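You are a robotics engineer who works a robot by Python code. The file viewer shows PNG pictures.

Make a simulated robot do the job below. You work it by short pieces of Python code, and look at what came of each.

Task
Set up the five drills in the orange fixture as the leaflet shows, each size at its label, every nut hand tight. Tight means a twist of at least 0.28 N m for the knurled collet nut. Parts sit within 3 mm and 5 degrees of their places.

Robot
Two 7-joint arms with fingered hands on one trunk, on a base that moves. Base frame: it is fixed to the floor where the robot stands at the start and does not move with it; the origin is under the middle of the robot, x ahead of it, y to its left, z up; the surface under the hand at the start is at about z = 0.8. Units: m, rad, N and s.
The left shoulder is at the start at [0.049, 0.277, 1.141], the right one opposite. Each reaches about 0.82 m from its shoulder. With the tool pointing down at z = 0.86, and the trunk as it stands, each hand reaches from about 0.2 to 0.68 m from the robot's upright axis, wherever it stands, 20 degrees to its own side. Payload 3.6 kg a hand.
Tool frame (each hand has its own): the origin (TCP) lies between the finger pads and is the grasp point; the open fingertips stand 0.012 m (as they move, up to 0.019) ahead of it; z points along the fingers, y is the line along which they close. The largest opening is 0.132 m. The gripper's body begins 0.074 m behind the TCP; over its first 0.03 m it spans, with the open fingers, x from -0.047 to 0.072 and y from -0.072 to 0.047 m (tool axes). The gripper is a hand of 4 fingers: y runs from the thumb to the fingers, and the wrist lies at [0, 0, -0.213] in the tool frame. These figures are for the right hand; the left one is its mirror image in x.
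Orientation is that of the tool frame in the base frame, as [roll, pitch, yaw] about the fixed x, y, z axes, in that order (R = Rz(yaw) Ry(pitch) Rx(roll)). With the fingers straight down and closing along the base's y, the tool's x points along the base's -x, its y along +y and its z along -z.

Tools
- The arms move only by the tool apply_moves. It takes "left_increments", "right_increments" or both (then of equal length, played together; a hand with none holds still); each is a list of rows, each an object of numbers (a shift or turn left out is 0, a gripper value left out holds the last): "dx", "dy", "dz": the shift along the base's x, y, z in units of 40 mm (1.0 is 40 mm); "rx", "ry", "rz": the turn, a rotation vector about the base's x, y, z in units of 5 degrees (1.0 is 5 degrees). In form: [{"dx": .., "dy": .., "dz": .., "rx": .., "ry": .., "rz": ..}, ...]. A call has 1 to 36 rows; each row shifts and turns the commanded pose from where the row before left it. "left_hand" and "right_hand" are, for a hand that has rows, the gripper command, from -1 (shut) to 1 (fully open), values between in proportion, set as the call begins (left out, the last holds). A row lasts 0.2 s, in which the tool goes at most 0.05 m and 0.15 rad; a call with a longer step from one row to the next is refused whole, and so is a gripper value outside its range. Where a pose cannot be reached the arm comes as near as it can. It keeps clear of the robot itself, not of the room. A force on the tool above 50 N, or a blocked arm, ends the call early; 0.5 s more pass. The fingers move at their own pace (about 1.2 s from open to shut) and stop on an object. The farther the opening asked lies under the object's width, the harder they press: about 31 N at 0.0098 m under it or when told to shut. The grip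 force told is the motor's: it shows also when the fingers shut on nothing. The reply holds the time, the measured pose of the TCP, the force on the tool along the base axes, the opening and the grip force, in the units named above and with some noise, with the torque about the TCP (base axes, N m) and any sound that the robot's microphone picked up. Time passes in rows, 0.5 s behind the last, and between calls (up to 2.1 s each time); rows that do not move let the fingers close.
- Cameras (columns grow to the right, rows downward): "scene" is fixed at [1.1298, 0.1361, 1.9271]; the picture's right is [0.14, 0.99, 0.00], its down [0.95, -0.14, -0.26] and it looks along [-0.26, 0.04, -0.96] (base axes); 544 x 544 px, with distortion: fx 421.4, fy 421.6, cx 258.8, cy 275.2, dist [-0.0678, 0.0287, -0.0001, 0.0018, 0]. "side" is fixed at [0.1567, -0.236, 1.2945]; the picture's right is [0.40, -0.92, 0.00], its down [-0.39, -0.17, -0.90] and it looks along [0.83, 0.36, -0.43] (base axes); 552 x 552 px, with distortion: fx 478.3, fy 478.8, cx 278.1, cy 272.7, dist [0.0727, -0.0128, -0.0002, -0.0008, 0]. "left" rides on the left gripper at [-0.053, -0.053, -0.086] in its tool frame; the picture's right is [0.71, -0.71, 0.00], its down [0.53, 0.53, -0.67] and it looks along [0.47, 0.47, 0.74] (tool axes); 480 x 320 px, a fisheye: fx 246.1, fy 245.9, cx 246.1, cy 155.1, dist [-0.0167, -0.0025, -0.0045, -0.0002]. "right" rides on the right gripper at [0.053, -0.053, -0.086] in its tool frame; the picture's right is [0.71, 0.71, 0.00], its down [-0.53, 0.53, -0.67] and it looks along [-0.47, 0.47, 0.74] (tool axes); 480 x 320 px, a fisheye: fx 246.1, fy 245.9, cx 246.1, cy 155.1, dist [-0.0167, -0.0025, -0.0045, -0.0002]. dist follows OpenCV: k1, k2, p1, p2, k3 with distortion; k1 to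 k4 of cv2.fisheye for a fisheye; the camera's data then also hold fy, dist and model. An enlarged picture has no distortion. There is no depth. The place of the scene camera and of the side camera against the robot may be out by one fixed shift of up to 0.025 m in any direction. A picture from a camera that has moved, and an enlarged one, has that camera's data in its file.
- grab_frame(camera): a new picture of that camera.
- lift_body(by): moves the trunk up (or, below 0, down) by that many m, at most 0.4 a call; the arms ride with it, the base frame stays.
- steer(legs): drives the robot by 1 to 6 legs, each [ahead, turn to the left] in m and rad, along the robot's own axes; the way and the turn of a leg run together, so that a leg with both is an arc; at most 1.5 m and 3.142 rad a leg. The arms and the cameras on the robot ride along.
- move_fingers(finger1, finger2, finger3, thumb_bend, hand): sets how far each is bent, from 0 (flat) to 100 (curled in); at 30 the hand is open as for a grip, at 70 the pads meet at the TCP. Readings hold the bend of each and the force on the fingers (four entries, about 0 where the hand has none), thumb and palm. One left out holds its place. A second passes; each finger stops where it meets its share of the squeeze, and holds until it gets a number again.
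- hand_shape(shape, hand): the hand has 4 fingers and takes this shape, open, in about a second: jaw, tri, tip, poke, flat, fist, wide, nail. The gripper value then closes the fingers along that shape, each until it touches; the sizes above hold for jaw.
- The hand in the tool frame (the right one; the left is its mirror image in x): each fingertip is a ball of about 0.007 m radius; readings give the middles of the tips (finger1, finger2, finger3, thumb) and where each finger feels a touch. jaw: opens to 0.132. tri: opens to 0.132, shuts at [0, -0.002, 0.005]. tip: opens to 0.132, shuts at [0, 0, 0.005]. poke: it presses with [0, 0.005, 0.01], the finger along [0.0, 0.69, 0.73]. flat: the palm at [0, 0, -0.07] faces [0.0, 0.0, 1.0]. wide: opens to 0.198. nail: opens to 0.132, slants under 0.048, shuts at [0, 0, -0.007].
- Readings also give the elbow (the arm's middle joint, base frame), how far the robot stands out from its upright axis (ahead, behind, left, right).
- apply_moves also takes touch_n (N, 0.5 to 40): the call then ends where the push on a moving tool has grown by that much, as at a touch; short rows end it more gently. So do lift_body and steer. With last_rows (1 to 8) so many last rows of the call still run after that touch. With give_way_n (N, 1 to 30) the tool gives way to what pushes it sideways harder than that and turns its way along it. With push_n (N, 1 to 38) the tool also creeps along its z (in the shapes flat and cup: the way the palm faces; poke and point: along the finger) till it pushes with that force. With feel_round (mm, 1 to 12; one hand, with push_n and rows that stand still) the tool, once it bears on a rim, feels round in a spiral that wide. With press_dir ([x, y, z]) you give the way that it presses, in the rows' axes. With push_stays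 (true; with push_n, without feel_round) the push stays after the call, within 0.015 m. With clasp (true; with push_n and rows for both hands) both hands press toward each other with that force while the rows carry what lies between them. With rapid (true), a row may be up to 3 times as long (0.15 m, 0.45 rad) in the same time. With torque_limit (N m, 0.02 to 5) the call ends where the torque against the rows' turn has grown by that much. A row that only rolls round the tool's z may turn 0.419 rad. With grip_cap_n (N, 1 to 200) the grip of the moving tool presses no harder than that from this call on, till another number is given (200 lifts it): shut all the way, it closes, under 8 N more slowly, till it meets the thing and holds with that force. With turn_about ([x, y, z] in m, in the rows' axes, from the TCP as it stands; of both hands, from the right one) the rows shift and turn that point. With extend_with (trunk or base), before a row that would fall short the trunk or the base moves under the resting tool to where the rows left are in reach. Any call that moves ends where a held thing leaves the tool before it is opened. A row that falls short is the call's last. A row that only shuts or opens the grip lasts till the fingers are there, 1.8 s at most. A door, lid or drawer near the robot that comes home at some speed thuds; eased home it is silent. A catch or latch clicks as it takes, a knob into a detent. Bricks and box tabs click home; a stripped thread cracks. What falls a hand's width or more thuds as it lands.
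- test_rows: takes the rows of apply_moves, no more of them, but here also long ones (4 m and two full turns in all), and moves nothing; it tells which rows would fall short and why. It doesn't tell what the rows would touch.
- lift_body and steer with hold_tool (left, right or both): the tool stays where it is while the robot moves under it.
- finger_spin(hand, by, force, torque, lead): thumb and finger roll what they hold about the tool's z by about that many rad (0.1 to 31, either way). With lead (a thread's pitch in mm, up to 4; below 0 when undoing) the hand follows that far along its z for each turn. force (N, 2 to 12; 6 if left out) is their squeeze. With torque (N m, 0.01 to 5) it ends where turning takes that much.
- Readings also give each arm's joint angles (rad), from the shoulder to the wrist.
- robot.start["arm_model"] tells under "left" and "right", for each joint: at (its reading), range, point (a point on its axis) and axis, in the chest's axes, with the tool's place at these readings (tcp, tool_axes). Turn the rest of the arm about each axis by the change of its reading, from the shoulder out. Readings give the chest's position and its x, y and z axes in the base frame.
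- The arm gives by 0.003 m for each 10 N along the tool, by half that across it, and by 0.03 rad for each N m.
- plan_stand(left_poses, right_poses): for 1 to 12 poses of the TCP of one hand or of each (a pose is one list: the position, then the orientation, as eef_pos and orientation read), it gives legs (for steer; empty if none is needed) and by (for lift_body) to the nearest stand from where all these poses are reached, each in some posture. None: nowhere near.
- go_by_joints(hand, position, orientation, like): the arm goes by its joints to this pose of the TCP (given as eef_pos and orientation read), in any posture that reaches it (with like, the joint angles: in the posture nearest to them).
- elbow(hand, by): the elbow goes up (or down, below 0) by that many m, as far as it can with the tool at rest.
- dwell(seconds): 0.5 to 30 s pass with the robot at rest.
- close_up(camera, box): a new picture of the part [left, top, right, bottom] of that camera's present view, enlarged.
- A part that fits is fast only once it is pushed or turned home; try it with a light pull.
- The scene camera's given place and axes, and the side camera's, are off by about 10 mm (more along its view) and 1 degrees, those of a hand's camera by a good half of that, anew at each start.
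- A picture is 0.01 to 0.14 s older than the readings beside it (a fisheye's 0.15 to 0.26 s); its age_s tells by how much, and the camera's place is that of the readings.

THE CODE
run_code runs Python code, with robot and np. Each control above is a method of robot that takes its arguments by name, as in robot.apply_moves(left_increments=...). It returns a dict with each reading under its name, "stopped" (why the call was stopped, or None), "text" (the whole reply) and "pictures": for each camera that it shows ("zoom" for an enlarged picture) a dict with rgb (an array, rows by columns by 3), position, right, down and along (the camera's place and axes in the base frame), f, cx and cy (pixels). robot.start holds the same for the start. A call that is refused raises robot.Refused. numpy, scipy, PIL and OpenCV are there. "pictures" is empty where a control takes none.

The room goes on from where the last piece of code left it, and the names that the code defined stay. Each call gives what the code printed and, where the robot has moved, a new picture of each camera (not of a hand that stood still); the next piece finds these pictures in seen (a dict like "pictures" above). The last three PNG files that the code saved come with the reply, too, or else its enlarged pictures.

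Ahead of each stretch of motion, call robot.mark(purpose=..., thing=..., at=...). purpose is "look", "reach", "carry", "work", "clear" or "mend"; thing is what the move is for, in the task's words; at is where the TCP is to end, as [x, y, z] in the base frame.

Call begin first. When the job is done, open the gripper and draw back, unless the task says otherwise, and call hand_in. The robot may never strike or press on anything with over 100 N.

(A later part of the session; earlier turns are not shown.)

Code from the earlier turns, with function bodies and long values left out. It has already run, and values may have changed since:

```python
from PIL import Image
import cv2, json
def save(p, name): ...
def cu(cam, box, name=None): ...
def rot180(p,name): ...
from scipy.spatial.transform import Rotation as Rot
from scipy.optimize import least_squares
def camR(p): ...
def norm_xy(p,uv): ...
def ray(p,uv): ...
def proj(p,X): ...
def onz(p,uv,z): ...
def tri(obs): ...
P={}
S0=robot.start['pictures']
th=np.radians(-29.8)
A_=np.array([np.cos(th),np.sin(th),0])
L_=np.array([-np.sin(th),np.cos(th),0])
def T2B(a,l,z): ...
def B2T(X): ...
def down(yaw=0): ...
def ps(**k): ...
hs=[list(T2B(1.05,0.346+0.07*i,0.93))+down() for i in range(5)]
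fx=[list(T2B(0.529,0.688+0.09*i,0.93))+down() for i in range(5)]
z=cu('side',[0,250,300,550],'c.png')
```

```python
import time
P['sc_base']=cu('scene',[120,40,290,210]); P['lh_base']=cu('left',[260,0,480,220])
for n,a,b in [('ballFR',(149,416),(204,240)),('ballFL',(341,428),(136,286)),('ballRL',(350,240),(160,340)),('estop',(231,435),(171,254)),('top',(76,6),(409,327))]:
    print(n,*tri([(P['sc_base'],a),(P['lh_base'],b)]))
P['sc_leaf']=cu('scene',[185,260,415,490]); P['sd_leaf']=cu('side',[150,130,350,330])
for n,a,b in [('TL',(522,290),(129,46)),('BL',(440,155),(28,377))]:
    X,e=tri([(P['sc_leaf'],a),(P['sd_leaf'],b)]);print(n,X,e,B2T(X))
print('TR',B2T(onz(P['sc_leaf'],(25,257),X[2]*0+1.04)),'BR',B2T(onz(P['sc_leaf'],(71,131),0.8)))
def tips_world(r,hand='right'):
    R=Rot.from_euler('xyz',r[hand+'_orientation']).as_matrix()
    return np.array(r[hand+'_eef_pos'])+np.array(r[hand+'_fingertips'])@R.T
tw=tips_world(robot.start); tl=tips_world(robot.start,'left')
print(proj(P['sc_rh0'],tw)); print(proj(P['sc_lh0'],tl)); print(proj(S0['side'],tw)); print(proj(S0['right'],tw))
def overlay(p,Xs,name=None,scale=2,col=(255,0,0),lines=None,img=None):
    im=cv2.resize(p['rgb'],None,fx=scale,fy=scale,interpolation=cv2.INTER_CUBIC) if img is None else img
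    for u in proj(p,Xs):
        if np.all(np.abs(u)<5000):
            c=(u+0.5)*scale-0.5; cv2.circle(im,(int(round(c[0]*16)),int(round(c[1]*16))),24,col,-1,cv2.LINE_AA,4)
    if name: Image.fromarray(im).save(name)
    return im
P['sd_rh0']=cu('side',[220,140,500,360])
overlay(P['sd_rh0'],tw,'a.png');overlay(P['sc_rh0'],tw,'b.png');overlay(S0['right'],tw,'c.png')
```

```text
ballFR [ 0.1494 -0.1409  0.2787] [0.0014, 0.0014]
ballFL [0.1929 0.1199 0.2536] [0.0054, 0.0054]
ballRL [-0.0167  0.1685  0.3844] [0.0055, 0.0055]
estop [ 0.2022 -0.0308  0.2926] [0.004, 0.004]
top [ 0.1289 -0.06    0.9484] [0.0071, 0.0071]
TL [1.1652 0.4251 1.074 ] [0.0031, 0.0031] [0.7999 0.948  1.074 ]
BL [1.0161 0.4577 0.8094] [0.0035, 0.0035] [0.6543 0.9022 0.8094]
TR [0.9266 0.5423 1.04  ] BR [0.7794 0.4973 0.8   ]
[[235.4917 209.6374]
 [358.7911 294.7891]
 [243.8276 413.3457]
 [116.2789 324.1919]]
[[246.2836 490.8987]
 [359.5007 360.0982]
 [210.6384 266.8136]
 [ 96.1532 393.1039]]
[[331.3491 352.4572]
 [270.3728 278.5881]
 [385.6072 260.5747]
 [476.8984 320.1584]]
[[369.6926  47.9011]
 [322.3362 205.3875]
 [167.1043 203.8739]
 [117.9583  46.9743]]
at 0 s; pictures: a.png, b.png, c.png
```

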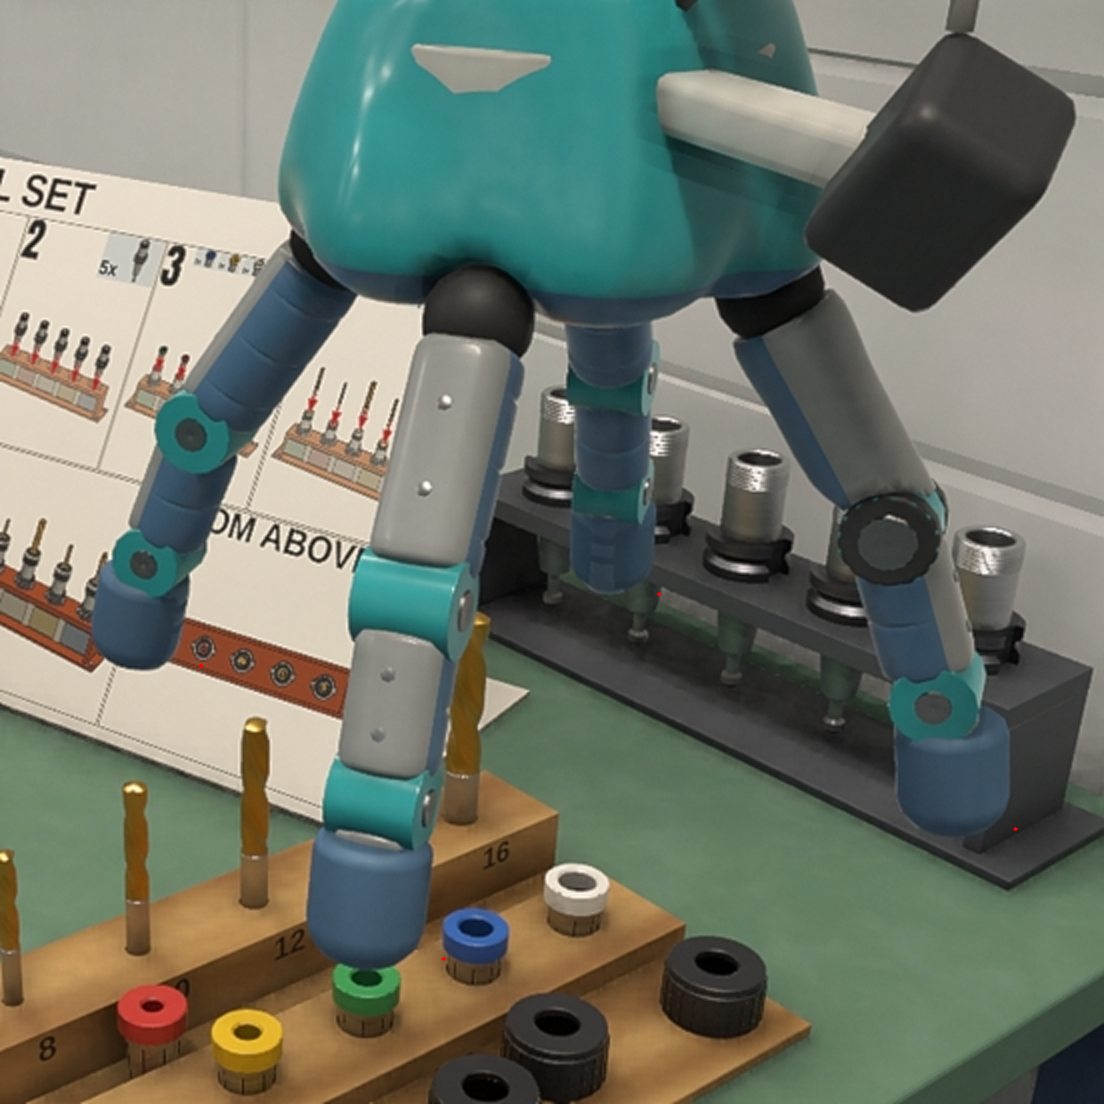

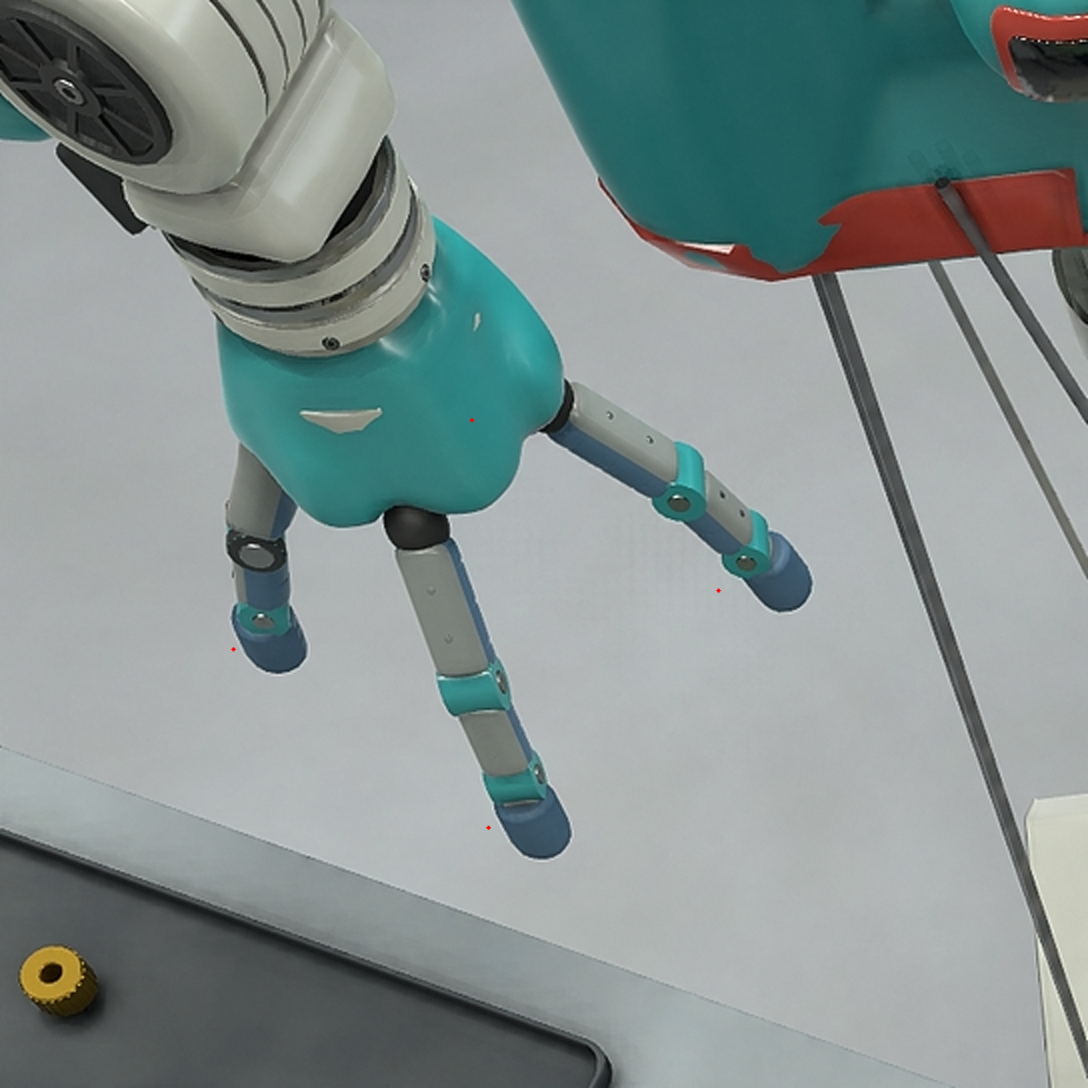

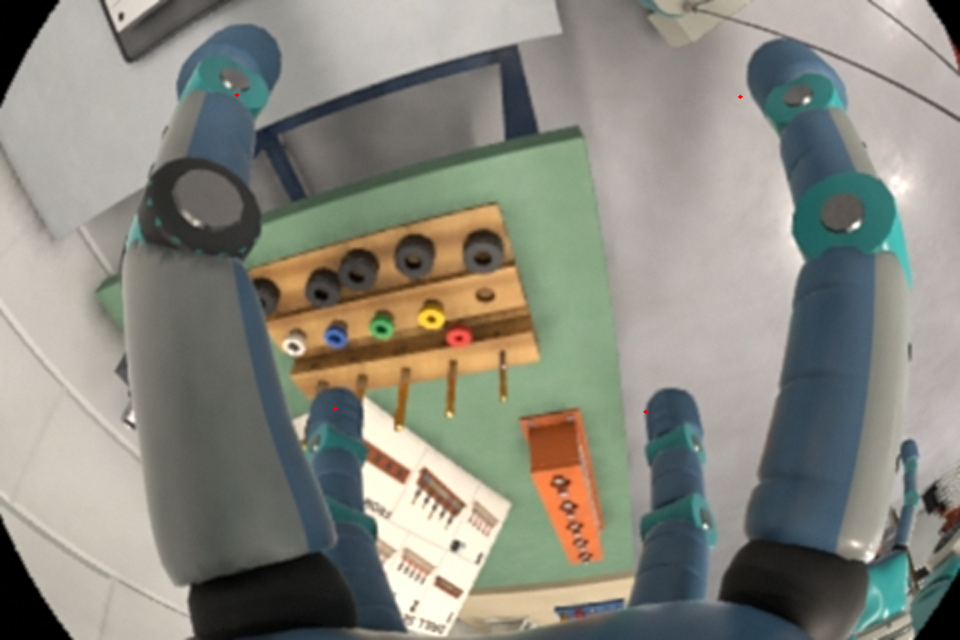

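```python
CAL={c:np.zeros(6) for c in ['scene','side','right','left']}
def whichcam(p):
    if 'cam' in p: return p['cam']
    if np.allclose(p['position'],S0['scene']['position'],atol=1e-3): return 'scene'
    if np.allclose(p['position'],S0['side']['position'],atol=1e-3): return 'side'
    return 'right'
def cu(cam, box, name=None):
    p = dict(robot.close_up(camera=cam, box=[float(b) for b in box])['pictures']['zoom']); p['cam']=cam
    if name: save(p,name)
    return p
P['lh_base']['cam']='left'; S0={k:dict(v,cam=k) for k,v in S0.items()}
def C(p,cal=None,extra=None):
    d=(cal or CAL)[whichcam(p)]
    if extra is not None: d=d+extra
    R=camR(p); R2=R@Rot.from_rotvec(d[3:]).as_matrix()
    q=dict(p); q['cam']=whichcam(p); q['position']=np.array(p['position'])+R@d[:3]; q['right'],q['down'],q['along']=R2.T
    return q
OBS=[]  # (picture, name or known XYZ, uv, sigma_px)
def ob(p,n,uv,s=1.0,scale=1): OBS.append((p,n,(np.array(uv,float)+0.5)/scale-0.5,s))
for n,a,b in [('T5',(100,187),(340,304)),('T4',(189,219),(271,241)),('T3',(280,253),(211,186)),('T2',(371,286),(158,136)),('T1',(464,320),(111,93)),('c1',(68,141),(303,364)),('c2',(41,207),(451,321)),('bolt1',(49,168),(345,513)),('bolt2',(29,219),(464,471))]:
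    ob(P['sc_fix'],n,a,1.5);ob(P['sd_fix'],n,b,2)
for n,a,b,c in [('nut1',(266,82),(174,359),(362,193)),('nut2',(213,153),(273,327),(281,197)),('nut3',(177,229),(347,289),(212,212)),('nut4',(163,295),(387,254),(167,234)),('nut5',(104,391),(476,220),None),('red',(346,179),(162,245),(335,287)),('yel',(292,186),(215,259),(302,265)),('blue',(227,330),(342,200),(185,289)),('white',(193,405),(398,176),(128,299)),('hole',(328,128),(143,318),(365,238)),('d8',(409,116),(80,159),(386,361)),('d10',(374,184),(152,121),(323,380)),('d12',(339,256),(219,86),(260,399)),('corner',(235,49),(183,451),(379,130))]:
    ob(P['sc_tray'],n,a,1.5);ob(P['sd_tray'],n,b,1.5)
    if c: ob(P['rh_tray0'],n,c,1.5)
for n,a,b in [('h1',(69,167),(423,185)),('h3',(232,232),(233,119)),('h4',(317,265),(155,91))]:
    ob(P['sc_rack'],n,a,1.5);ob(P['sd_rack'],n,b,1.5)
ob(P['sc_leaf'],'TL',(522,290),2);ob(P['sd_leaf'],'TL',(129,46),2)
for i,uv in enumerate([(368,915),(135,630),(612,560),(950,790)]): ob(P['sd_rh0'],tw[i],uv,4,2)
for i,uv in [(3,(278,648)),(2,(540,830)),(1,(786,585))]: ob(P['sc_rh0'],tw[i],uv,3,2)
for i,uv in [(0,(291,494)),(1,(406,359)),(3,(131,394))]: ob(P['sc_lh0'],tl[i],uv,3)
for i,uv in enumerate([(790,82),(672,412),(337,412),(230,68)]): ob(S0['right'],tw[i],uv,3,2)
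PTS={}
def BA(verbose=True):
    names=sorted({o[1] for o in OBS if isinstance(o[1],str)})
    names=[n for n in names if sum(1 for o in OBS if isinstance(o[1],str) and o[1]==n)>1]
    x0=[CAL[c] for c in ['scene','side','right']]
    for n in names: x0.append(tri([(C(o[0]),o[2]) for o in OBS if isinstance(o[1],str) and o[1]==n])[0])
    hp=sorted({o[0].get('pose',0) for o in OBS if whichcam(o[0])=='right'})
    x0=np.concatenate(x0+[np.zeros(6*len(hp))]); idx={n:18+3*i for i,n in enumerate(names)}; k0=18+3*len(names)
    obs=[o for o in OBS if not isinstance(o[1],str) or o[1] in idx]
    groups={}
    for j,o in enumerate(obs): groups.setdefault(id(o[0]),[]).append(j)
    def res(x):
        cal={'scene':x[:6],'side':x[6:12],'right':x[12:18]}; r=np.zeros((len(obs),2))
        for g in groups.values():
            p=obs[g[0]][0]; ex=None
            if whichcam(p)=='right': k=k0+6*hp.index(p.get('pose',0)); ex=x[k:k+6]
            X=[x[idx[obs[j][1]]:idx[obs[j][1]]+3] if isinstance(obs[j][1],str) else obs[j][1] for j in g]
            r[g]=(proj(C(p,cal,ex),X)-np.array([obs[j][2] for j in g]))/np.array([obs[j][3] for j in g])[:,None]
        pr=[x[0:3]/0.02,x[3:6]/0.017,x[6:9]/0.02,x[9:12]/0.017,x[12:15]/0.005,x[15:18]/0.01,x[k0:]/np.tile([.0005]*3+[.0015]*3,len(hp))]
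        return np.concatenate([r.ravel()]+pr)
    s=least_squares(res,x0,x_scale=0.001,loss='soft_l1',f_scale=2.0)
    x=s.x
    for i,c in enumerate(['scene','side','right']): CAL[c]=x[6*i:6*i+6].copy()
    for n in names: PTS[n]=x[idx[n]:idx[n]+3].copy()
    r=res(x)[:2*len(obs)].reshape(-1,2)
    cov=np.linalg.inv(s.jac.T@s.jac); sd=np.sqrt(np.diag(cov))
    if verbose:
        print('rms',np.sqrt((r**2).mean()),CAL)
        for j in np.argsort(-np.hypot(*r.T))[:6]: print('  worst',whichcam(obs[j][0]),obs[j][0].get('pose'),obs[j][1],r[j])
        for n in names: print(n,PTS[n],'T',B2T(PTS[n]),'sd mm',(sd[idx[n]:idx[n]+3]*1000).round(1))
BA()
d=PTS['T1']-PTS['T5'];print(np.degrees(np.arctan2(d[1],d[0])),np.linalg.norm(d))
```

```text
rms 0.422475706417221 {'scene': array([-0.0277, -0.0012,  0.0196,  0.0065,  0.0041,  0.0005]), 'side': array([ 0.0116,  0.0042, -0.0017, -0.0066, -0.0033,  0.0015]), 'right': array([-0.0049, -0.0006,  0.0106, -0.0104,  0.0034, -0.0066]), 'left': array([0., 0., 0., 0., 0., 0.])}
  worst scene None [0.4282 0.1441 1.0874] [ 2.0022 -0.3714]
  worst scene None [ 0.4524 -0.1     1.1364] [-1.5785  0.4636]
  worst side None [ 0.4524 -0.1     1.1364] [1.4175 0.079 ]
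  worst scene None c2 [ 1.0647 -0.88  ]
  worst right None nut1 [0.6437 0.8741]
  worst scene None d8 [-0.7649  0.6254]
T1 [0.967  0.62   0.8886] T [0.531  1.0186 0.8886] sd mm [3.6 3.8 6.3]
T2 [0.9228 0.5423 0.8888] T [0.5312 0.9292 0.8888] sd mm [3.3 3.3 5.7]
T3 [0.8789 0.4653 0.8878] T [0.5314 0.8405 0.8878] sd mm [3.1 2.9 5.2]
T4 [0.8337 0.3867 0.8886] T [0.5313 0.7499 0.8886] sd mm [2.9 2.5 4.6]
T5 [0.7896 0.3088 0.8886] T [0.5317 0.6604 0.8886] sd mm [2.7 2.2 4.1]
TL [1.1486 0.402  1.0666] T [0.7969 0.9197 1.0666] sd mm [3.1 3.9 6.1]
blue [ 0.8083 -0.0709  0.8411] T [0.7367 0.3402 0.8411] sd mm [2.4 1.5 3.2]
bolt1 [0.7363 0.2758 0.8118] T [0.5019 0.6052 0.8118] sd mm [2.9 2.2 4.1]
bolt2 [0.7881 0.2461 0.8125] T [0.5616 0.6052 0.8125] sd mm [2.8 2.1 4.2]
c1 [0.7373 0.288  0.8868] T [0.4967 0.6163 0.8868] sd mm [2.6 2.1 3.8]
c2 [0.7993 0.2517 0.8865] T [0.5685 0.6157 0.8865] sd mm [2.6 2.2 4. ]
corner [ 0.5699 -0.0497  0.8083] T [0.5192 0.24   0.8083] sd mm [2.3 1.6 2.8]
d10 [0.7405 0.0523 0.9167] T [0.6166 0.4134 0.9167] sd mm [2.  1.4 2.9]
d12 [0.7924 0.0231 0.9259] T [0.6762 0.4138 0.9259] sd mm [2.  1.5 3.1]
d8 [0.6894 0.0821 0.9069] T [0.5575 0.4139 0.9069] sd mm [2.  1.4 2.8]
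h1 [ 1.0677 -0.2385  0.9439] T [1.0451 0.3236 0.9439] sd mm [2.7 2.4 4.3]
h3 [ 1.1325 -0.1192  0.9454] T [1.042  0.4593 0.9454] sd mm [2.7 2.7 4.8]
h4 [ 1.1652 -0.0605  0.9457] T [1.0412 0.5266 0.9457] sd mm [2.7 2.8 5.1]
hole [0.6526 0.0174 0.8202] T [0.5576 0.3394 0.8202] sd mm [2.4 1.5 2.9]
nut1 [ 0.6128 -0.025   0.8322] T [0.5442 0.2829 0.8322] sd mm [2.2 1.4 2.7]
nut2 [ 0.665  -0.0704  0.8319] T [0.6121 0.2694 0.8319] sd mm [2.3 1.4 2.7]
nut3 [ 0.7214 -0.1024  0.831 ] T [0.6769 0.2696 0.831 ] sd mm [2.3 1.4 2.9]
nut4 [ 0.7712 -0.1167  0.8303] T [0.7273 0.282  0.8303] sd mm [2.4 1.5 3. ]
nut5 [ 0.8382 -0.166   0.8304] T [0.8099 0.2725 0.8304] sd mm [2.6 1.7 3.4]
red [0.7043 0.0281 0.8411] T [0.5972 0.3744 0.8411] sd mm [2.3 1.5 3. ]
white [ 0.8603 -0.1008  0.8396] T [0.7966 0.3401 0.8396] sd mm [2.5 1.6 3.5]
yel [ 0.7042 -0.0126  0.8415] T [0.6173 0.339  0.8415] sd mm [2.3 1.4 2.9]
60.31336016159399 0.35820758731868707
at 0 s; pictures: none, as the robot has not moved
```

```python
AM=robot.start['arm_model']
def rodr(a,t):
    K=np.array([[0,-a[2],a[1]],[a[2],0,-a[0]],[-a[1],a[0],0]]);return np.eye(3)+np.sin(t)*K+(1-np.cos(t))*K@K
ARM={}
for h in ['left','right']:
    m=AM[h]; ax=np.array(m['axis']); ax/=np.linalg.norm(ax,axis=1)[:,None]
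    ARM[h]=dict(at=np.array(m['at']),rng=np.array(m['range']),pt=np.array(m['point']),ax=ax,tcp=np.array(m['tcp']),Rt=np.array(m['tool_axes']).T)
def fk(q,h='right'):
    m=ARM[h];R=np.eye(3);t=np.zeros(3);pts=[];axs=[]
    for i in range(7):
        p=R@m['pt'][i]+t;pts.append(p);axs.append(R@m['ax'][i])
        R=R@rodr(m['ax'][i],q[i]-m['at'][i]);t=p-R@m['pt'][i]
    return R@m['tcp']+t,R@m['Rt'],np.array(pts),np.array(axs)
Rc0=np.array(robot.start['chest axes']).T; pc0=np.array(robot.start['chest position'])
def Rz(t): return rodr([0,0,1],t)
def chest(st):  # st=(a,l,phi,lift)
    R=Rz(th+st[2]); return T2B(st[0],st[1],st[3])+R@pc0, R@Rc0
def Rdown(yaw): return Rot.from_euler('xyz',down(yaw)).as_matrix()
def ik(pos,Rw,ch,q0,h='right',it=60):
    pc,Rc=ch;p=Rc.T@(pos-pc);Rt=Rc.T@Rw;q=np.array(q0,float);rng=ARM[h]['rng'];mid=rng.mean(1);hw=(rng[:,1]-rng[:,0])/2
    for k in range(it):
        t,R,pts,axs=fk(q,h);e=np.r_[p-t,0.3*Rot.from_matrix(Rt@R.T).as_rotvec()]
        J=np.r_[np.cross(axs,t-pts).T,0.3*axs.T]
        Jp=J.T@np.linalg.inv(J@J.T+1e-4*np.eye(6))
        g=-0.15*((q-mid)/hw)**7
        dq=Jp@e+(np.eye(7)-Jp@J)@g*(k<it-8);dq*=min(1,0.3/np.abs(dq).max())
        q=np.clip(q+dq,rng[:,0],rng[:,1])
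    return q,np.linalg.norm(e),np.minimum(q-rng[:,0],rng[:,1]-q),pc+Rc@pts[3]
q0=ARM['right']['at']
def evalstand(st,poses,verbose=False):
    ch=chest(st);q=q0.copy();worst=9
    for a,l,z in poses:
        yaw=st[2]+np.pi/2
        q,e,m,el=ik(T2B(a,l,z),Rdown(yaw),ch,q,it=35)
        mm=m[:6].copy();mm[3]=min(q[3]-0.45,2.513-q[3])
        sc=mm.min() if e<0.002 else -e*10-0.3
        worst=min(worst,sc)
        if verbose: print((a,l,z),q.round(2),round(e,4),round(sc,2),'elbow',B2T(el).round(2))
    return worst
ph1=[(1.043,0.324,0.925),(1.043,0.324,1.03),(1.043,0.595,0.925),(1.043,0.595,1.03),(0.85,0.42,1.12),(0.64,0.55,1.12),(0.531,0.66,1.07),(0.531,0.66,0.925),(0.531,1.02,0.925),(0.531,1.02,1.07)]
t0=time.time();out=[]
for phi in np.radians([30,45,60,75,90]):
  for l0 in [0.45,0.55,0.65,0.75]:
    for lift in [0.05,0.12,0.2,0.27]:
        st=(0.24,l0,phi,lift);out.append((evalstand(st,ph1),st))
out.sort(key=lambda x:-x[0])
for o in out[:8]: print(round(o[0],2),np.round(o[1],2))
evalstand(out[0][1],ph1,True);print(time.time()-t0)
```

```text
-0.62 [0.24 0.45 1.31 0.05]
-0.64 [0.24 0.55 0.79 0.05]
-0.72 [0.24 0.65 0.52 0.05]
-0.72 [0.24 0.55 1.05 0.05]
-0.73 [0.24 0.55 0.79 0.12]
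-0.95 [0.24 0.45 1.05 0.05]
-1.0 [0.24 0.65 0.52 0.12]
-1.07 [0.24 0.45 1.05 0.12]
(1.043, 0.324, 0.925) [ 1.27  2.11 -2.27  1.16 -0.69  0.98 -1.12] 0.0 0.29 elbow [0.79 0.3  1.28]
(1.043, 0.324, 1.03) [ 1.06  2.26 -1.81  1.16 -0.84  1.26 -1.05] 0.0 0.31 elbow [0.77 0.27 1.31]
(1.043, 0.595, 0.925) [ 1.01  1.68 -1.49  1.02 -1.09  1.21 -0.52] 0.0 0.57 elbow [0.83 0.42 1.23]
(1.043, 0.595, 1.03) [ 1.21  1.76 -1.42  1.01 -1.21  1.48 -0.5 ] 0.0 0.53 elbow [0.83 0.41 1.26]
(0.85, 0.42, 1.12) [ 1.45  2.57 -1.39  2.06 -1.15  1.65 -0.24] 0.0315 -0.62 elbow [0.71 0.2  1.3 ]
(0.64, 0.55, 1.12) [ 1.26  2.18 -0.71  2.51 -0.85  1.54  0.81] 0.0231 -0.53 elbow [0.77 0.29 1.32]
(0.531, 0.66, 1.07) [ 1.52  1.3  -1.02  2.47 -1.2   1.6   1.53] 0.0 0.04 elbow [0.8  0.55 1.26]
(0.531, 0.66, 0.925) [ 1.26  1.19 -1.35  2.51 -1.75  1.41  1.59] 0.0 0.0 elbow [0.8  0.56 1.19]
(0.531, 1.02, 0.925) [ 1.55  0.26 -1.39  0.44 -1.5   1.46  0.47] 0.0 -0.01 elbow [0.56 0.73 1.17]
(0.531, 1.02, 1.07) [ 1.79  0.28 -1.44  0.32 -1.35  1.68  0.4 ] 0.0 -0.13 elbow [0.54 0.73 1.25]
13.185060739517212
at 0 s; pictures: none, as the robot has not moved
```

```python
ph1=[(1.043,0.324,0.925),(1.043,0.324,1.03),(1.043,0.595,0.925),(1.043,0.595,1.03),(1.0,0.595,1.2),(0.88,0.62,1.22),(0.7,0.7,1.16),(0.531,0.66,1.05),(0.531,0.66,0.925),(0.531,1.02,0.925),(0.531,1.02,1.05)]
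t0=time.time();out=[]
for phi in np.radians([30,40,50,60,70,80]):
  for ls in [0.45,0.47,0.49,0.51]:
    for lift in [0.04,0.08,0.12,0.16]:
        l0=ls+0.277*np.cos(phi)-0.049*np.sin(phi)
        st=(0.25,l0,phi,lift);out.append((evalstand(st,ph1),st))
out.sort(key=lambda x:-x[0])
for o in out[:8]: print(round(o[0],2),np.round(o[1],2))
evalstand(out[0][1],ph1,True);print(time.time()-t0)
ph2=[(0.544,0.283,0.825),(0.544,0.283,0.95),(0.81,0.272,0.825),(0.81,0.272,1.0),(0.797,0.414,0.92),(0.797,0.414,1.05),(0.557,0.414,0.89),(0.557,0.414,1.05),(0.56,0.55,1.12),(0.531,0.66,1.12),(0.531,0.66,0.94),(0.531,1.02,0.94),(0.531,1.02,1.10)]
out=[]
for phi in np.radians([-10,0,10,20,30]):
  for ls in [0.5,0.53,0.56,0.59]:
   for a0 in [0.16,0.2,0.24]:
    for lift in [0.02,0.07,0.12]:
        l0=ls+0.277*np.cos(phi)-0.049*np.sin(phi)
        st=(a0,l0,phi,lift);out.append((evalstand(st,ph2),st))
out.sort(key=lambda x:-x[0])
for o in out[:8]: print(round(o[0],2),np.round(o[1],2))
evalstand(out[0][1],ph2,True);print(time.time()-t0)
```

```text
-0.59 [0.25 0.63 0.7  0.04]
-0.64 [0.25 0.63 0.7  0.08]
-0.68 [0.25 0.45 1.4  0.08]
-0.68 [0.25 0.69 0.52 0.04]
-0.7 [0.25 0.67 0.52 0.12]
-0.71 [0.25 0.59 0.87 0.04]
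-0.71 [0.25 0.45 1.4  0.04]
-0.72 [0.25 0.59 0.87 0.16]
(1.043, 0.324, 0.925) [ 1.08  1.39 -1.37  0.55 -1.21  1.4  -0.64] 0.0 0.1 elbow [0.76 0.33 1.18]
(1.043, 0.324, 1.03) [ 1.35  1.45 -1.45  0.51 -1.28  1.6  -0.66] 0.0 0.06 elbow [0.75 0.34 1.22]
(1.043, 0.595, 0.925) [ 1.37  0.92 -1.48  0.43 -1.31  1.44 -0.23] 0.0 -0.02 elbow [0.77 0.49 1.17]
(1.043, 0.595, 1.03) [ 1.56  0.96 -1.54  0.39 -1.3   1.62 -0.26] 0.0 -0.06 elbow [0.77 0.5  1.22]
(1.0, 0.595, 1.2) [ 1.92  1.   -1.73  0.39 -1.22  1.89 -0.23] 0.0 -0.06 elbow [0.75 0.5  1.31]
(0.88, 0.62, 1.22) [ 2.18  1.33 -1.83  1.3  -1.06  1.78  0.35] 0.0 0.22 elbow [0.72 0.39 1.36]
(0.7, 0.7, 1.16) [ 2.2   1.27 -1.7   1.93 -0.97  1.53  1.01] 0.0 0.48 elbow [0.72 0.41 1.37]
(0.531, 0.66, 1.05) [ 2.15  1.09 -1.63  2.51 -1.14  1.15  1.74] 0.0179 -0.48 elbow [0.72 0.47 1.37]
(0.531, 0.66, 0.925) [ 1.8   0.88 -1.81  2.51 -1.73  1.09  2.03] 0.0292 -0.59 elbow [0.75 0.53 1.27]
(0.531, 1.02, 0.925) [ 1.78 -0.05 -1.6   0.8  -1.27  1.35  1.15] 0.0 0.35 elbow [0.58 0.74 1.19]
(0.531, 1.02, 1.05) [ 2.    0.02 -1.54  0.77 -1.11  1.52  1.11] 0.0 0.32 elbow [0.57 0.73 1.27]
18.236804962158203
0.15 [0.2  0.76 0.17 0.02]
0.14 [0.2  0.76 0.17 0.07]
0.13 [0.16 0.74 0.35 0.07]
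0.13 [0.16 0.74 0.35 0.02]
0.1 [0.2  0.79 0.17 0.02]
0.09 [0.16 0.77 0.35 0.02]
0.05 [0.24 0.81 0.   0.02]
0.05 [0.24 0.78 0.   0.02]
(0.544, 0.283, 0.825) [ 0.84  1.94 -1.52  2.1  -1.59  0.8   0.37] 0.0 0.42 elbow [0.35 0.2  1.24]
(0.544, 0.283, 0.95) [ 0.99  2.18 -1.33  2.18 -1.3   1.1   0.2 ] 0.0 0.34 elbow [0.29 0.21 1.29]
(0.81, 0.272, 0.825) [ 1.09  1.15 -1.31  0.79 -1.4   1.28 -0.17] 0.0 0.34 elbow [0.53 0.3  1.12]
(0.81, 0.272, 1.0) [ 1.43  1.33 -1.4   0.9  -1.36  1.57 -0.13] 0.0 0.44 elbow [0.52 0.29 1.21]
(0.797, 0.414, 0.92) [ 1.38  1.25 -1.46  1.32 -1.39  1.36  0.33] 0.0 0.65 elbow [0.54 0.3  1.19]
(0.797, 0.414, 1.05) [ 1.68  1.3  -1.54  1.26 -1.27  1.58  0.29] 0.0 0.43 elbow [0.53 0.31 1.25]
(0.557, 0.414, 0.89) [ 1.3   1.8  -1.62  2.37 -1.64  1.11  0.83] 0.0 0.15 elbow [0.4  0.21 1.23]
(0.557, 0.414, 1.05) [ 1.58  1.95 -1.32  2.32 -1.19  1.53  0.7 ] 0.0 0.19 elbow [0.35 0.21 1.26]
(0.56, 0.55, 1.12) [ 1.91  1.5  -1.32  2.23 -1.01  1.64  1.16] 0.0 0.28 elbow [0.47 0.28 1.3 ]
(0.531, 0.66, 1.12) [ 2.08  1.15 -1.41  2.19 -0.97  1.49  1.45] 0.0 0.32 elbow [0.52 0.37 1.34]
(0.531, 0.66, 0.94) [ 1.76  1.   -1.64  2.35 -1.5   1.21  1.67] 0.0 0.16 elbow [0.57 0.39 1.25]
(0.531, 1.02, 0.94) [ 1.93 -0.19 -1.52  0.86 -1.24  1.38  1.39] 0.0 0.21 elbow [0.5  0.74 1.2 ]
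(0.531, 1.02, 1.1) [ 2.24 -0.14 -1.45  0.67 -0.98  1.62  1.26] 0.0 0.22 elbow [0.47 0.74 1.28]
65.35382890701294
at 0 s; pictures: none, as the robot has not moved
```

```python
lb=P['lh_base']; sb=C(P['sc_base'])
for uv in [(147,160),(103,178)]: print('foot',B2T(onz(lb,uv,0)))
for n,a,b in [('FL',(427,505),(105,285)),('FR',(130,505),(189,197)),('ballFR',(149,416),(204,240)),('ballFL',(341,428),(136,286)),('ballRL',(350,240),(160,340)),('estop',(231,435),(171,254)),('top',(76,6),(409,327))]:
    print(n,*tri([(sb,a),(lb,b)]))
for z in (0.1,0.2):
  print([onz(sb,uv,z).round(3) for uv in [(110,265),(384,232),(427,505),(130,505),(330,490)]])
for uv in [(172,173),(544,315),(65,399),(405,543),(145,162),(0,120)]:
    print(uv,B2T(onz(C(S0['scene']),uv,0.8)))
print('far leg',B2T(onz(C(S0['side']),(73,422),0)))
# strut to the right side: intersect planes
def plane(p,a,b):
    o,d1=ray(p,a);_,d2=ray(p,b);n=np.cross(d1,d2);return n/np.linalg.norm(n),o
n1,o1=plane(sb,(149,416),(25,45))
for e in [(441,291),(385,315)]:
    n2,o2=plane(lb,(204,240),e)
    for z in (0.3,0.76,0.8,0.95):
        print(e,np.linalg.solve(np.array([n1,n2,[0,0,1]]),[n1@o1,n2@o2,z]))
z=cu('right',[110,0,350,160],'a.png');z=cu('side',[170,400,552,552],'b.png')
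for st,ph in [((0.235,0.33,np.radians(85),0.08),[(1.043,0.324,0.925),(1.043,0.324,1.03),(1.043,0.46,0.925),(1.043,0.46,1.03),(0.96,0.44,1.1),(0.8,0.44,1.1),(0.68,0.58,1.08),(0.531,0.66,1.05),(0.531,0.66,0.925),(0.531,0.84,0.925),(0.531,0.84,1.05)]),((0.245,0.48,np.radians(85),0.08),[(1.043,0.527,0.925),(1.043,0.527,1.03),(1.043,0.595,0.925),(1.043,0.595,1.03),(1.0,0.595,1.2),(0.88,0.65,1.22),(0.7,0.8,1.16),(0.531,0.93,1.05),(0.531,0.93,0.925),(0.531,1.02,0.925),(0.531,1.02,1.05)])]:
    print(evalstand(st,ph,True))
```

```text
foot [0.4731 0.0729 0.    ]
foot [0.4728 0.2481 0.    ]
FL [0.2667 0.2144 0.1498] [0.0032, 0.0032]
FR [ 0.278  -0.1748  0.2658] [0.0223, 0.0223]
ballFR [ 0.1412 -0.1501  0.2732] [0.0071, 0.0071]
ballFL [0.2006 0.1121 0.2851] [0.0043, 0.0043]
ballRL [-0.0007  0.1592  0.4149] [0.0044, 0.0044]
estop [ 0.1988 -0.0382  0.2978] [0.0054, 0.0054]
top [ 0.1001 -0.0811  0.9263] [0.0043, 0.0043]
[array([-0.248, -0.222,  0.1  ]), array([-0.246,  0.221,  0.1  ]), array([0.243, 0.221, 0.1  ]), array([ 0.177, -0.225,  0.1  ]), array([0.197, 0.078, 0.1  ])]
[array([-0.172, -0.204,  0.2  ]), array([-0.17 ,  0.215,  0.2  ]), array([0.291, 0.215, 0.2  ]), array([ 0.23 , -0.207,  0.2  ]), array([0.248, 0.08 , 0.2  ])]
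(172, 173) [0.4301 0.1903 0.8   ]
(544, 315) [0.4485 1.3081 0.8   ]
(65, 399) [1.117  0.1993 0.8   ]
(405, 543) [1.1166 1.1065 0.8   ]
(145, 162) [0.4258 0.099  0.8   ]
(0, 120) [ 0.4543 -0.3997  0.8   ]
far leg [0.474  1.4543 0.    ]
(441, 291) [ 0.1275 -0.1561  0.3   ]
(441, 291) [ 0.1064 -0.1414  0.76  ]
(441, 291) [ 0.1046 -0.1401  0.8   ]
(441, 291) [ 0.0978 -0.1353  0.95  ]
(385, 315) [ 0.1143 -0.1588  0.3   ]
(385, 315) [ 0.0049 -0.1618  0.76  ]
(385, 315) [-0.0046 -0.1621  0.8   ]
(385, 315) [-0.0403 -0.1631  0.95  ]
(1.043, 0.324, 0.925) [ 1.27  2.07 -2.44  1.16 -0.53  0.88 -1.24] 0.0 0.13 elbow [0.81 0.28 1.3 ]
(1.043, 0.324, 1.03) [ 1.    2.26 -1.91  1.2  -0.73  1.14 -1.13] 0.0 0.31 elbow [0.78 0.25 1.34]
(1.043, 0.46, 0.925) [ 0.8   1.88 -1.73  1.1  -0.72  0.98 -0.9 ] 0.0 0.65 elbow [0.82 0.34 1.28]
(1.043, 0.46, 1.03) [ 0.89  2.04 -1.54  1.13 -0.89  1.24 -0.83] 0.0 0.52 elbow [0.81 0.31 1.32]
(0.96, 0.44, 1.1) [ 0.93  2.36 -1.4   1.58 -0.97  1.3  -0.61] 0.0 0.2 elbow [0.76 0.24 1.37]
(0.8, 0.44, 1.1) [ 1.25  2.57 -1.39  2.25 -1.14  1.37 -0.09] 0.0117 -0.42 elbow [0.73 0.17 1.36]
(0.68, 0.58, 1.08) [ 1.16  2.   -1.03  2.33 -1.23  1.42  0.64] 0.0 0.19 elbow [0.81 0.32 1.33]
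(0.531, 0.66, 1.05) [ 1.41  1.34 -1.18  2.26 -1.4   1.52  1.22] 0.0 0.26 elbow [0.78 0.51 1.27]
(0.531, 0.66, 0.925) [ 1.22  1.24 -1.39  2.22 -1.74  1.32  1.26] 0.0 0.29 elbow [0.78 0.53 1.22]
(0.531, 0.84, 0.925) [ 1.37  0.88 -1.43  1.41 -1.56  1.33  0.81] 0.0 0.67 elbow [0.69 0.61 1.21]
(0.531, 0.84, 1.05) [ 1.63  0.97 -1.47  1.45 -1.35  1.48  0.79] 0.0 0.53 elbow [0.69 0.6  1.28]
-0.4168714975929533
(1.043, 0.527, 0.925) [ 1.04  2.03 -2.12  1.24 -0.62  0.86 -1.07] 0.0 0.45 elbow [0.82 0.45 1.31]
(1.043, 0.527, 1.03) [ 0.96  2.22 -1.76  1.27 -0.81  1.14 -0.97] 0.0 0.35 elbow [0.8  0.41 1.34]
(1.043, 0.595, 0.925) [ 0.78  1.93 -1.73  1.19 -0.72  0.93 -0.9 ] 0.0 0.63 elbow [0.83 0.48 1.29]
(1.043, 0.595, 1.03) [ 0.85  2.1  -1.54  1.22 -0.86  1.19 -0.83] 0.0 0.46 elbow [0.81 0.45 1.33]
(1.0, 0.595, 1.2) [ 0.8   2.3  -1.09  1.23 -0.96  1.63 -0.72] 0.0 0.26 elbow [0.78 0.41 1.38]
(0.88, 0.65, 1.22) [ 0.89  2.39 -0.89  1.68 -0.95  1.65 -0.27] 0.0 0.17 elbow [0.76 0.39 1.39]
(0.7, 0.8, 1.16) [ 1.17  1.71 -0.73  1.98 -1.21  1.8   0.65] 0.0 0.21 elbow [0.82 0.55 1.3 ]
(0.531, 0.93, 1.05) [ 1.49  1.08 -1.26  1.75 -1.44  1.56  0.99] 0.0 0.44 elbow [0.74 0.73 1.26]
(0.531, 0.93, 0.925) [ 1.34  1.   -1.43  1.72 -1.61  1.32  1.  ] 0.0 0.69 elbow [0.73 0.74 1.21]
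(0.531, 1.02, 0.925) [ 1.42  0.78 -1.46  1.23 -1.51  1.33  0.73] 0.0 0.68 elbow [0.67 0.78 1.2 ]
(0.531, 1.02, 1.05) [ 1.66  0.87 -1.5   1.27 -1.33  1.48  0.71] 0.0 0.53 elbow [0.68 0.77 1.28]
0.17433850484416835
at 0 s; pictures: a.png, b.png
```

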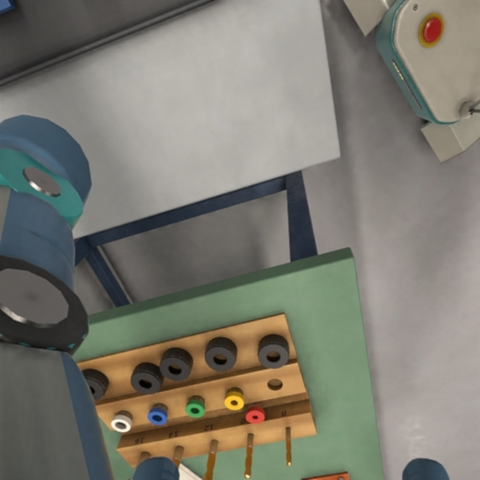

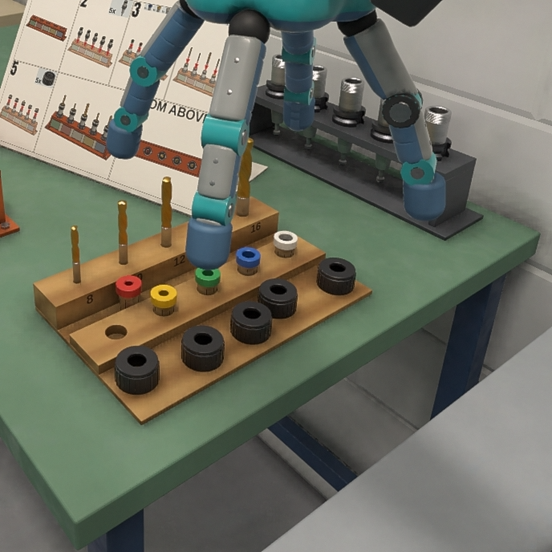

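```python
def evalstand(st,poses,verbose=False,yaw=np.radians(225),q=None):
    ch=chest(st);q=np.array([1.3,1.3,-1.4,1.5,-1.3,1.4,0.]) if q is None else q;worst=9
    for ps_ in poses:
        a,l,z=ps_[:3];y=np.radians(ps_[3]) if len(ps_)>3 else yaw
        q,e,m,el=ik(T2B(a,l,z),Rdown(y),ch,q,it=35)
        mm=m.copy();mm[3]=min(q[3]-0.45,2.513-q[3])
        sc=mm.min() if e<0.002 else -e*10-0.3
        worst=min(worst,sc)
        if verbose: print(ps_,q.round(2),round(e,4),round(sc,2),'elbow',B2T(el).round(2))
    return worst
ph1=[(1.043,0.595,0.925),(1.043,0.595,1.03),(1.043,0.324,0.925),(1.043,0.324,1.03),(1.03,0.45,1.1),(1.0,0.595,1.2),(0.88,0.68,1.22),(0.7,0.78,1.16),(0.531,0.75,1.05),(0.531,0.75,0.925),(0.531,1.02,0.925),(0.531,1.02,1.05)]
out=[]
for phi in np.radians([60,65,70,75]):
  for ls in [0.44,0.455,0.47,0.485]:
    for lift in [0.04,0.07,0.10]:
        l0=ls+0.277*np.cos(phi)-0.049*np.sin(phi)
        st=(0.235,l0,phi,lift);out.append((evalstand(st,ph1),st))
out.sort(key=lambda x:-x[0])
for o in out[:10]: print(round(o[0],2),np.round(o[1],3))
evalstand(out[0][1],ph1,True)
cs=C(S0['scene']);print('wall',B2T(onz(C(P['sc_rack']),(200,340),0)))
print('leaflet top',B2T(onz(C(P['sc_leaf']),(25,257),1.067)),B2T(onz(C(P['sc_leaf']),(522,290),1.067)),B2T(onz(C(P['sc_leaf']),(71,131),0.805)))
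```

```text
0.16 [0.235 0.551 1.047 0.1  ]
0.15 [0.235 0.566 1.047 0.1  ]
0.14 [0.235 0.536 1.047 0.1  ]
0.13 [0.235 0.513 1.134 0.1  ]
0.13 [0.235 0.528 1.134 0.1  ]
0.12 [0.235 0.543 1.134 0.1  ]
0.12 [0.235 0.536 1.047 0.07 ]
0.12 [0.235 0.489 1.222 0.1  ]
0.12 [0.235 0.504 1.222 0.1  ]
0.11 [0.235 0.551 1.047 0.07 ]
(1.043, 0.595, 0.925) [ 1.01  1.37 -1.36  0.84 -1.26  1.24 -1.67] 0.0 0.39 elbow [0.81 0.44 1.22]
(1.043, 0.595, 1.03) [ 1.21  1.5  -1.38  0.93 -1.29  1.44 -1.64] 0.0 0.48 elbow [0.81 0.43 1.27]
(1.043, 0.324, 0.925) [ 0.56  1.76 -1.48  0.9  -0.69  1.03 -2.28] 0.0 0.45 elbow [0.78 0.32 1.27]
(1.043, 0.324, 1.03) [ 0.67  1.94 -1.39  0.96 -0.82  1.24 -2.22] 0.0 0.51 elbow [0.76 0.31 1.32]
(1.03, 0.45, 1.1) [ 0.89  1.89 -1.09  1.13 -1.19  1.5  -1.8 ] 0.0 0.5 elbow [0.77 0.32 1.32]
(1.0, 0.595, 1.2) [ 1.53  1.62 -1.24  1.05 -1.41  1.85 -1.51] 0.0 0.16 elbow [0.8  0.41 1.33]
(0.88, 0.68, 1.22) [ 1.82  1.6  -1.48  1.48 -1.24  1.8  -1.03] 0.0 0.21 elbow [0.79 0.42 1.36]
(0.7, 0.78, 1.16) [ 1.89  1.32 -1.56  1.87 -1.16  1.53 -0.41] 0.0 0.48 elbow [0.78 0.5  1.37]
(0.531, 0.75, 1.05) [ 1.82  1.02 -1.61  2.31 -1.39  1.24  0.28] 0.0 0.21 elbow [0.76 0.59 1.35]
(0.531, 0.75, 0.925) [ 1.53  0.87 -1.73  2.24 -1.79  1.16  0.39] 0.0 0.28 elbow [0.76 0.62 1.26]
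(0.531, 1.02, 0.925) [ 1.56  0.19 -1.58  0.79 -1.41  1.3  -0.43] 0.0 0.34 elbow [0.6  0.75 1.21]
(0.531, 1.02, 1.05) [ 1.77  0.31 -1.55  0.89 -1.27  1.46 -0.4 ] 0.0 0.44 elbow [0.61 0.74 1.29]
wall [1.3172 0.2897 0.    ]
leaflet top [0.9237 0.5223 1.067 ] [0.797  0.9195 1.067 ] [0.7779 0.4744 0.805 ]
at 0 s; pictures: none, as the robot has not moved
```

```python
r=robot.grab_frame(camera='right');print(r.keys(), r['text'][:300])
print(np.array([robot.grab_frame(camera='right')['pictures']['right']['position'] for i in range(4)]))
LAST={}
def rd(r,show=True):
    LAST.update({k:v for k,v in r.items() if k!='pictures'})
    if show:
        R=Rot.from_euler('xyz',LAST['right_orientation']).as_matrix()
        print('t',r.get('time_s'),'stop:',r.get('stopped'),'| T',B2T(LAST['right_eef_pos']),'yaw %.1f'%tyaw(R),'tilt',B2T(R[:,2])[:2].round(3),'F',B2T(LAST['right_contact_force']).round(1),'Tq',B2T(LAST['right_ft_torque']).round(2),'open',LAST['right_opening'],'grip',LAST['right_grip_force'])
    return r
def tyaw(R): return (np.degrees(np.arctan2(R[1,1],R[0,1])-th)-90)%360
def basepose():
    x,y,h=LAST['robot x, y, heading'];t=B2T([x,y,0]);return t[0],t[1],np.degrees(h-th)
robot.mark(purpose='reach',thing='tool holders in the rack',at=list(T2B(0.57,0.87,1.24)))
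rd(robot.lift_body(by=0.10))
phi=np.arctan2(0.53,0.23)
rd(robot.steer(legs=[[0,float(phi+th)],[float(np.hypot(0.53,0.23))-0.01,0]]))
print(LAST['text']);print(basepose())
```

```text
dict_keys(['stopped', 'text', 'taken', 'pictures']) taken
[[ 0.3984 -0.2245  1.2277]
 [ 0.3984 -0.2245  1.2277]
 [ 0.3984 -0.2245  1.2277]
 [ 0.3984 -0.2245  1.2277]]
t 1.8 stop: None | T [0.478  0.0768 1.2388] yaw 29.5 tilt [-0.003 -0.001] F [-0.2 -0.2 -0.7] Tq [-0.02  0.01  0.  ] open 0.132 grip 0.0
t 7.4 stop: None | T [0.5601 0.86   1.2418] yaw 66.9 tilt [-0.001 -0.002] F [-0.7  0.2  0.4] Tq [ 0.04 -0.01 -0.04] open 0.132 grip 0.0
time_s: 7.4
left_eef_pos: [0.6612, 0.7644, 1.1934]
left_orientation: [3.14, -0.002, -2.495]
left_contact_force: [0.8, -0.8, 0.1]
left_ft_torque: [-0.03, 0.0, -0.01]
left_opening: 0.1319
left_grip_force: 0.0
left_shape: jaw
left_bend: [30.0, 30.0, 30.0, 30.0]
left_finger forces: [0.1, 0.1, 0.0, 0.0, 0.0, 0.0]
left_fingertips: [[-0.0734, -0.0006, 0.0045], [0.0005, 0.0725, 0.0051], [0.0729, 0.0001, 0.0047], [0.0002, -0.0728, 0.0053]]
left_joint angles: [1.487, 0.976, -0.84, 1.775, -1.354, 1.972, -0.396]
left_elbow: [0.4223, 0.872, 1.2875]
right_eef_pos: [0.9134, 0.4679, 1.2418]
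right_orientation: [3.141, -0.002, -2.494]
right_contact_force: [-0.5, 0.5, 0.4]
right_ft_torque: [0.03, -0.03, -0.04]
right_opening: 0.132
right_grip_force: 0.0
right_shape: jaw
right_bend: [30.0, 30.0, 30.0, 30.0]
right_finger forces: [0.1, 0.1, 0.0, 0.0, 0.1, 0.0]
right_fingertips: [[0.0728, -0.0005, 0.0046], [-0.0001, 0.0715, 0.004], [-0.0718, -0.0001, 0.0052], [0.0004, -0.0737, 0.0046]]
right_joint angles: [1.841, 0.922, -1.196, 1.546, -1.182, 1.831, 2.662]
right_elbow: [0.9312, 0.1895, 1.3707]
trunk travel left (down, up): [-0.499, 0.176]
robot x, y, heading: [0.447, 0.3333, 0.651]
stands out: [0.532, 0.259, 0.521, 0.469]
chest position: [0.4524, 0.3356, 1.2221]
chest axes: [[0.7974, 0.6034, -0.0109], [-0.6035, 0.7974, -0.0002], [0.0085, 0.0067, 0.9999]]
(np.float64(0.22224973644542678), np.float64(0.5113735861871811), np.float64(67.0995524630166))
at 7 s; pictures: scene, right, left, side
```

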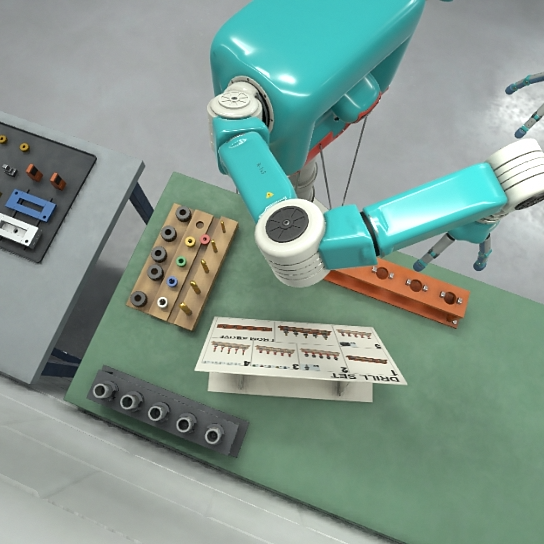

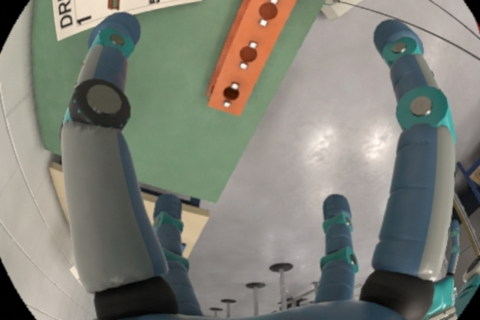

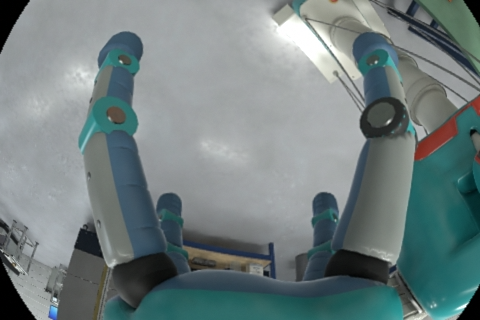

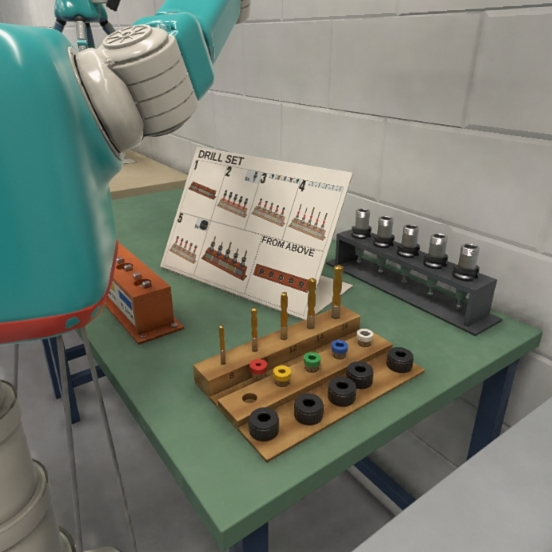

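```python
POSE=1
def hc(box,name=None):
    p=cu('right',box,name);p['pose']=POSE;p['tcp']=np.array(LAST['right_eef_pos']);p['ori']=np.array(LAST['right_orientation']);return p
P['sd_leaf2']=cu('side',[245,155,355,265],'a.png')
P['sd_rack2']=cu('side',[335,180,500,345],'b.png')
P['rh_fix1']=hc([180,0,310,130],'c.png')
```

```text
at 7 s; pictures: a.png, b.png, c.png
```

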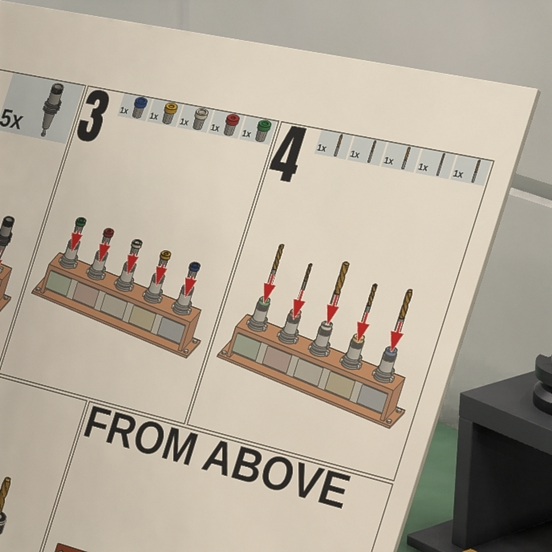

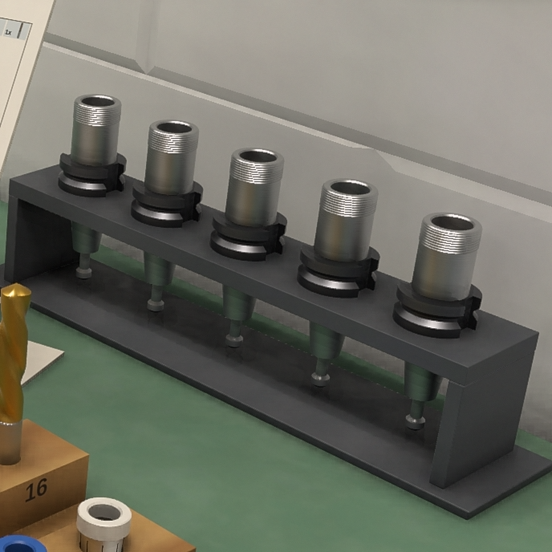

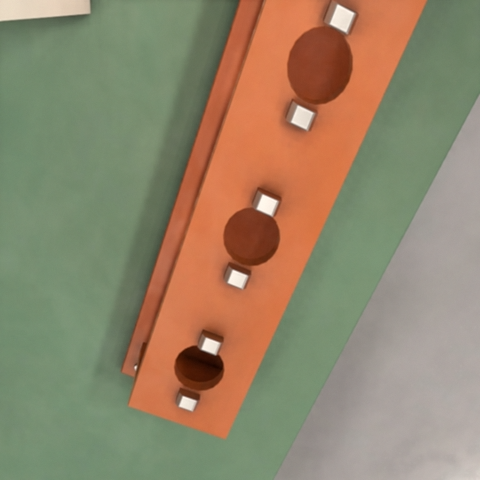

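```python
P['sd_leaf3']=cu('side',[185,205,325,325],'a.png')
P['sd_tray2']=cu('side',[205,255,375,425],'b.png')
P['sd_h1']=cu('side',[410,225,502,317],'c.png')
```

```text
at 7 s; pictures: a.png, b.png, c.png
```

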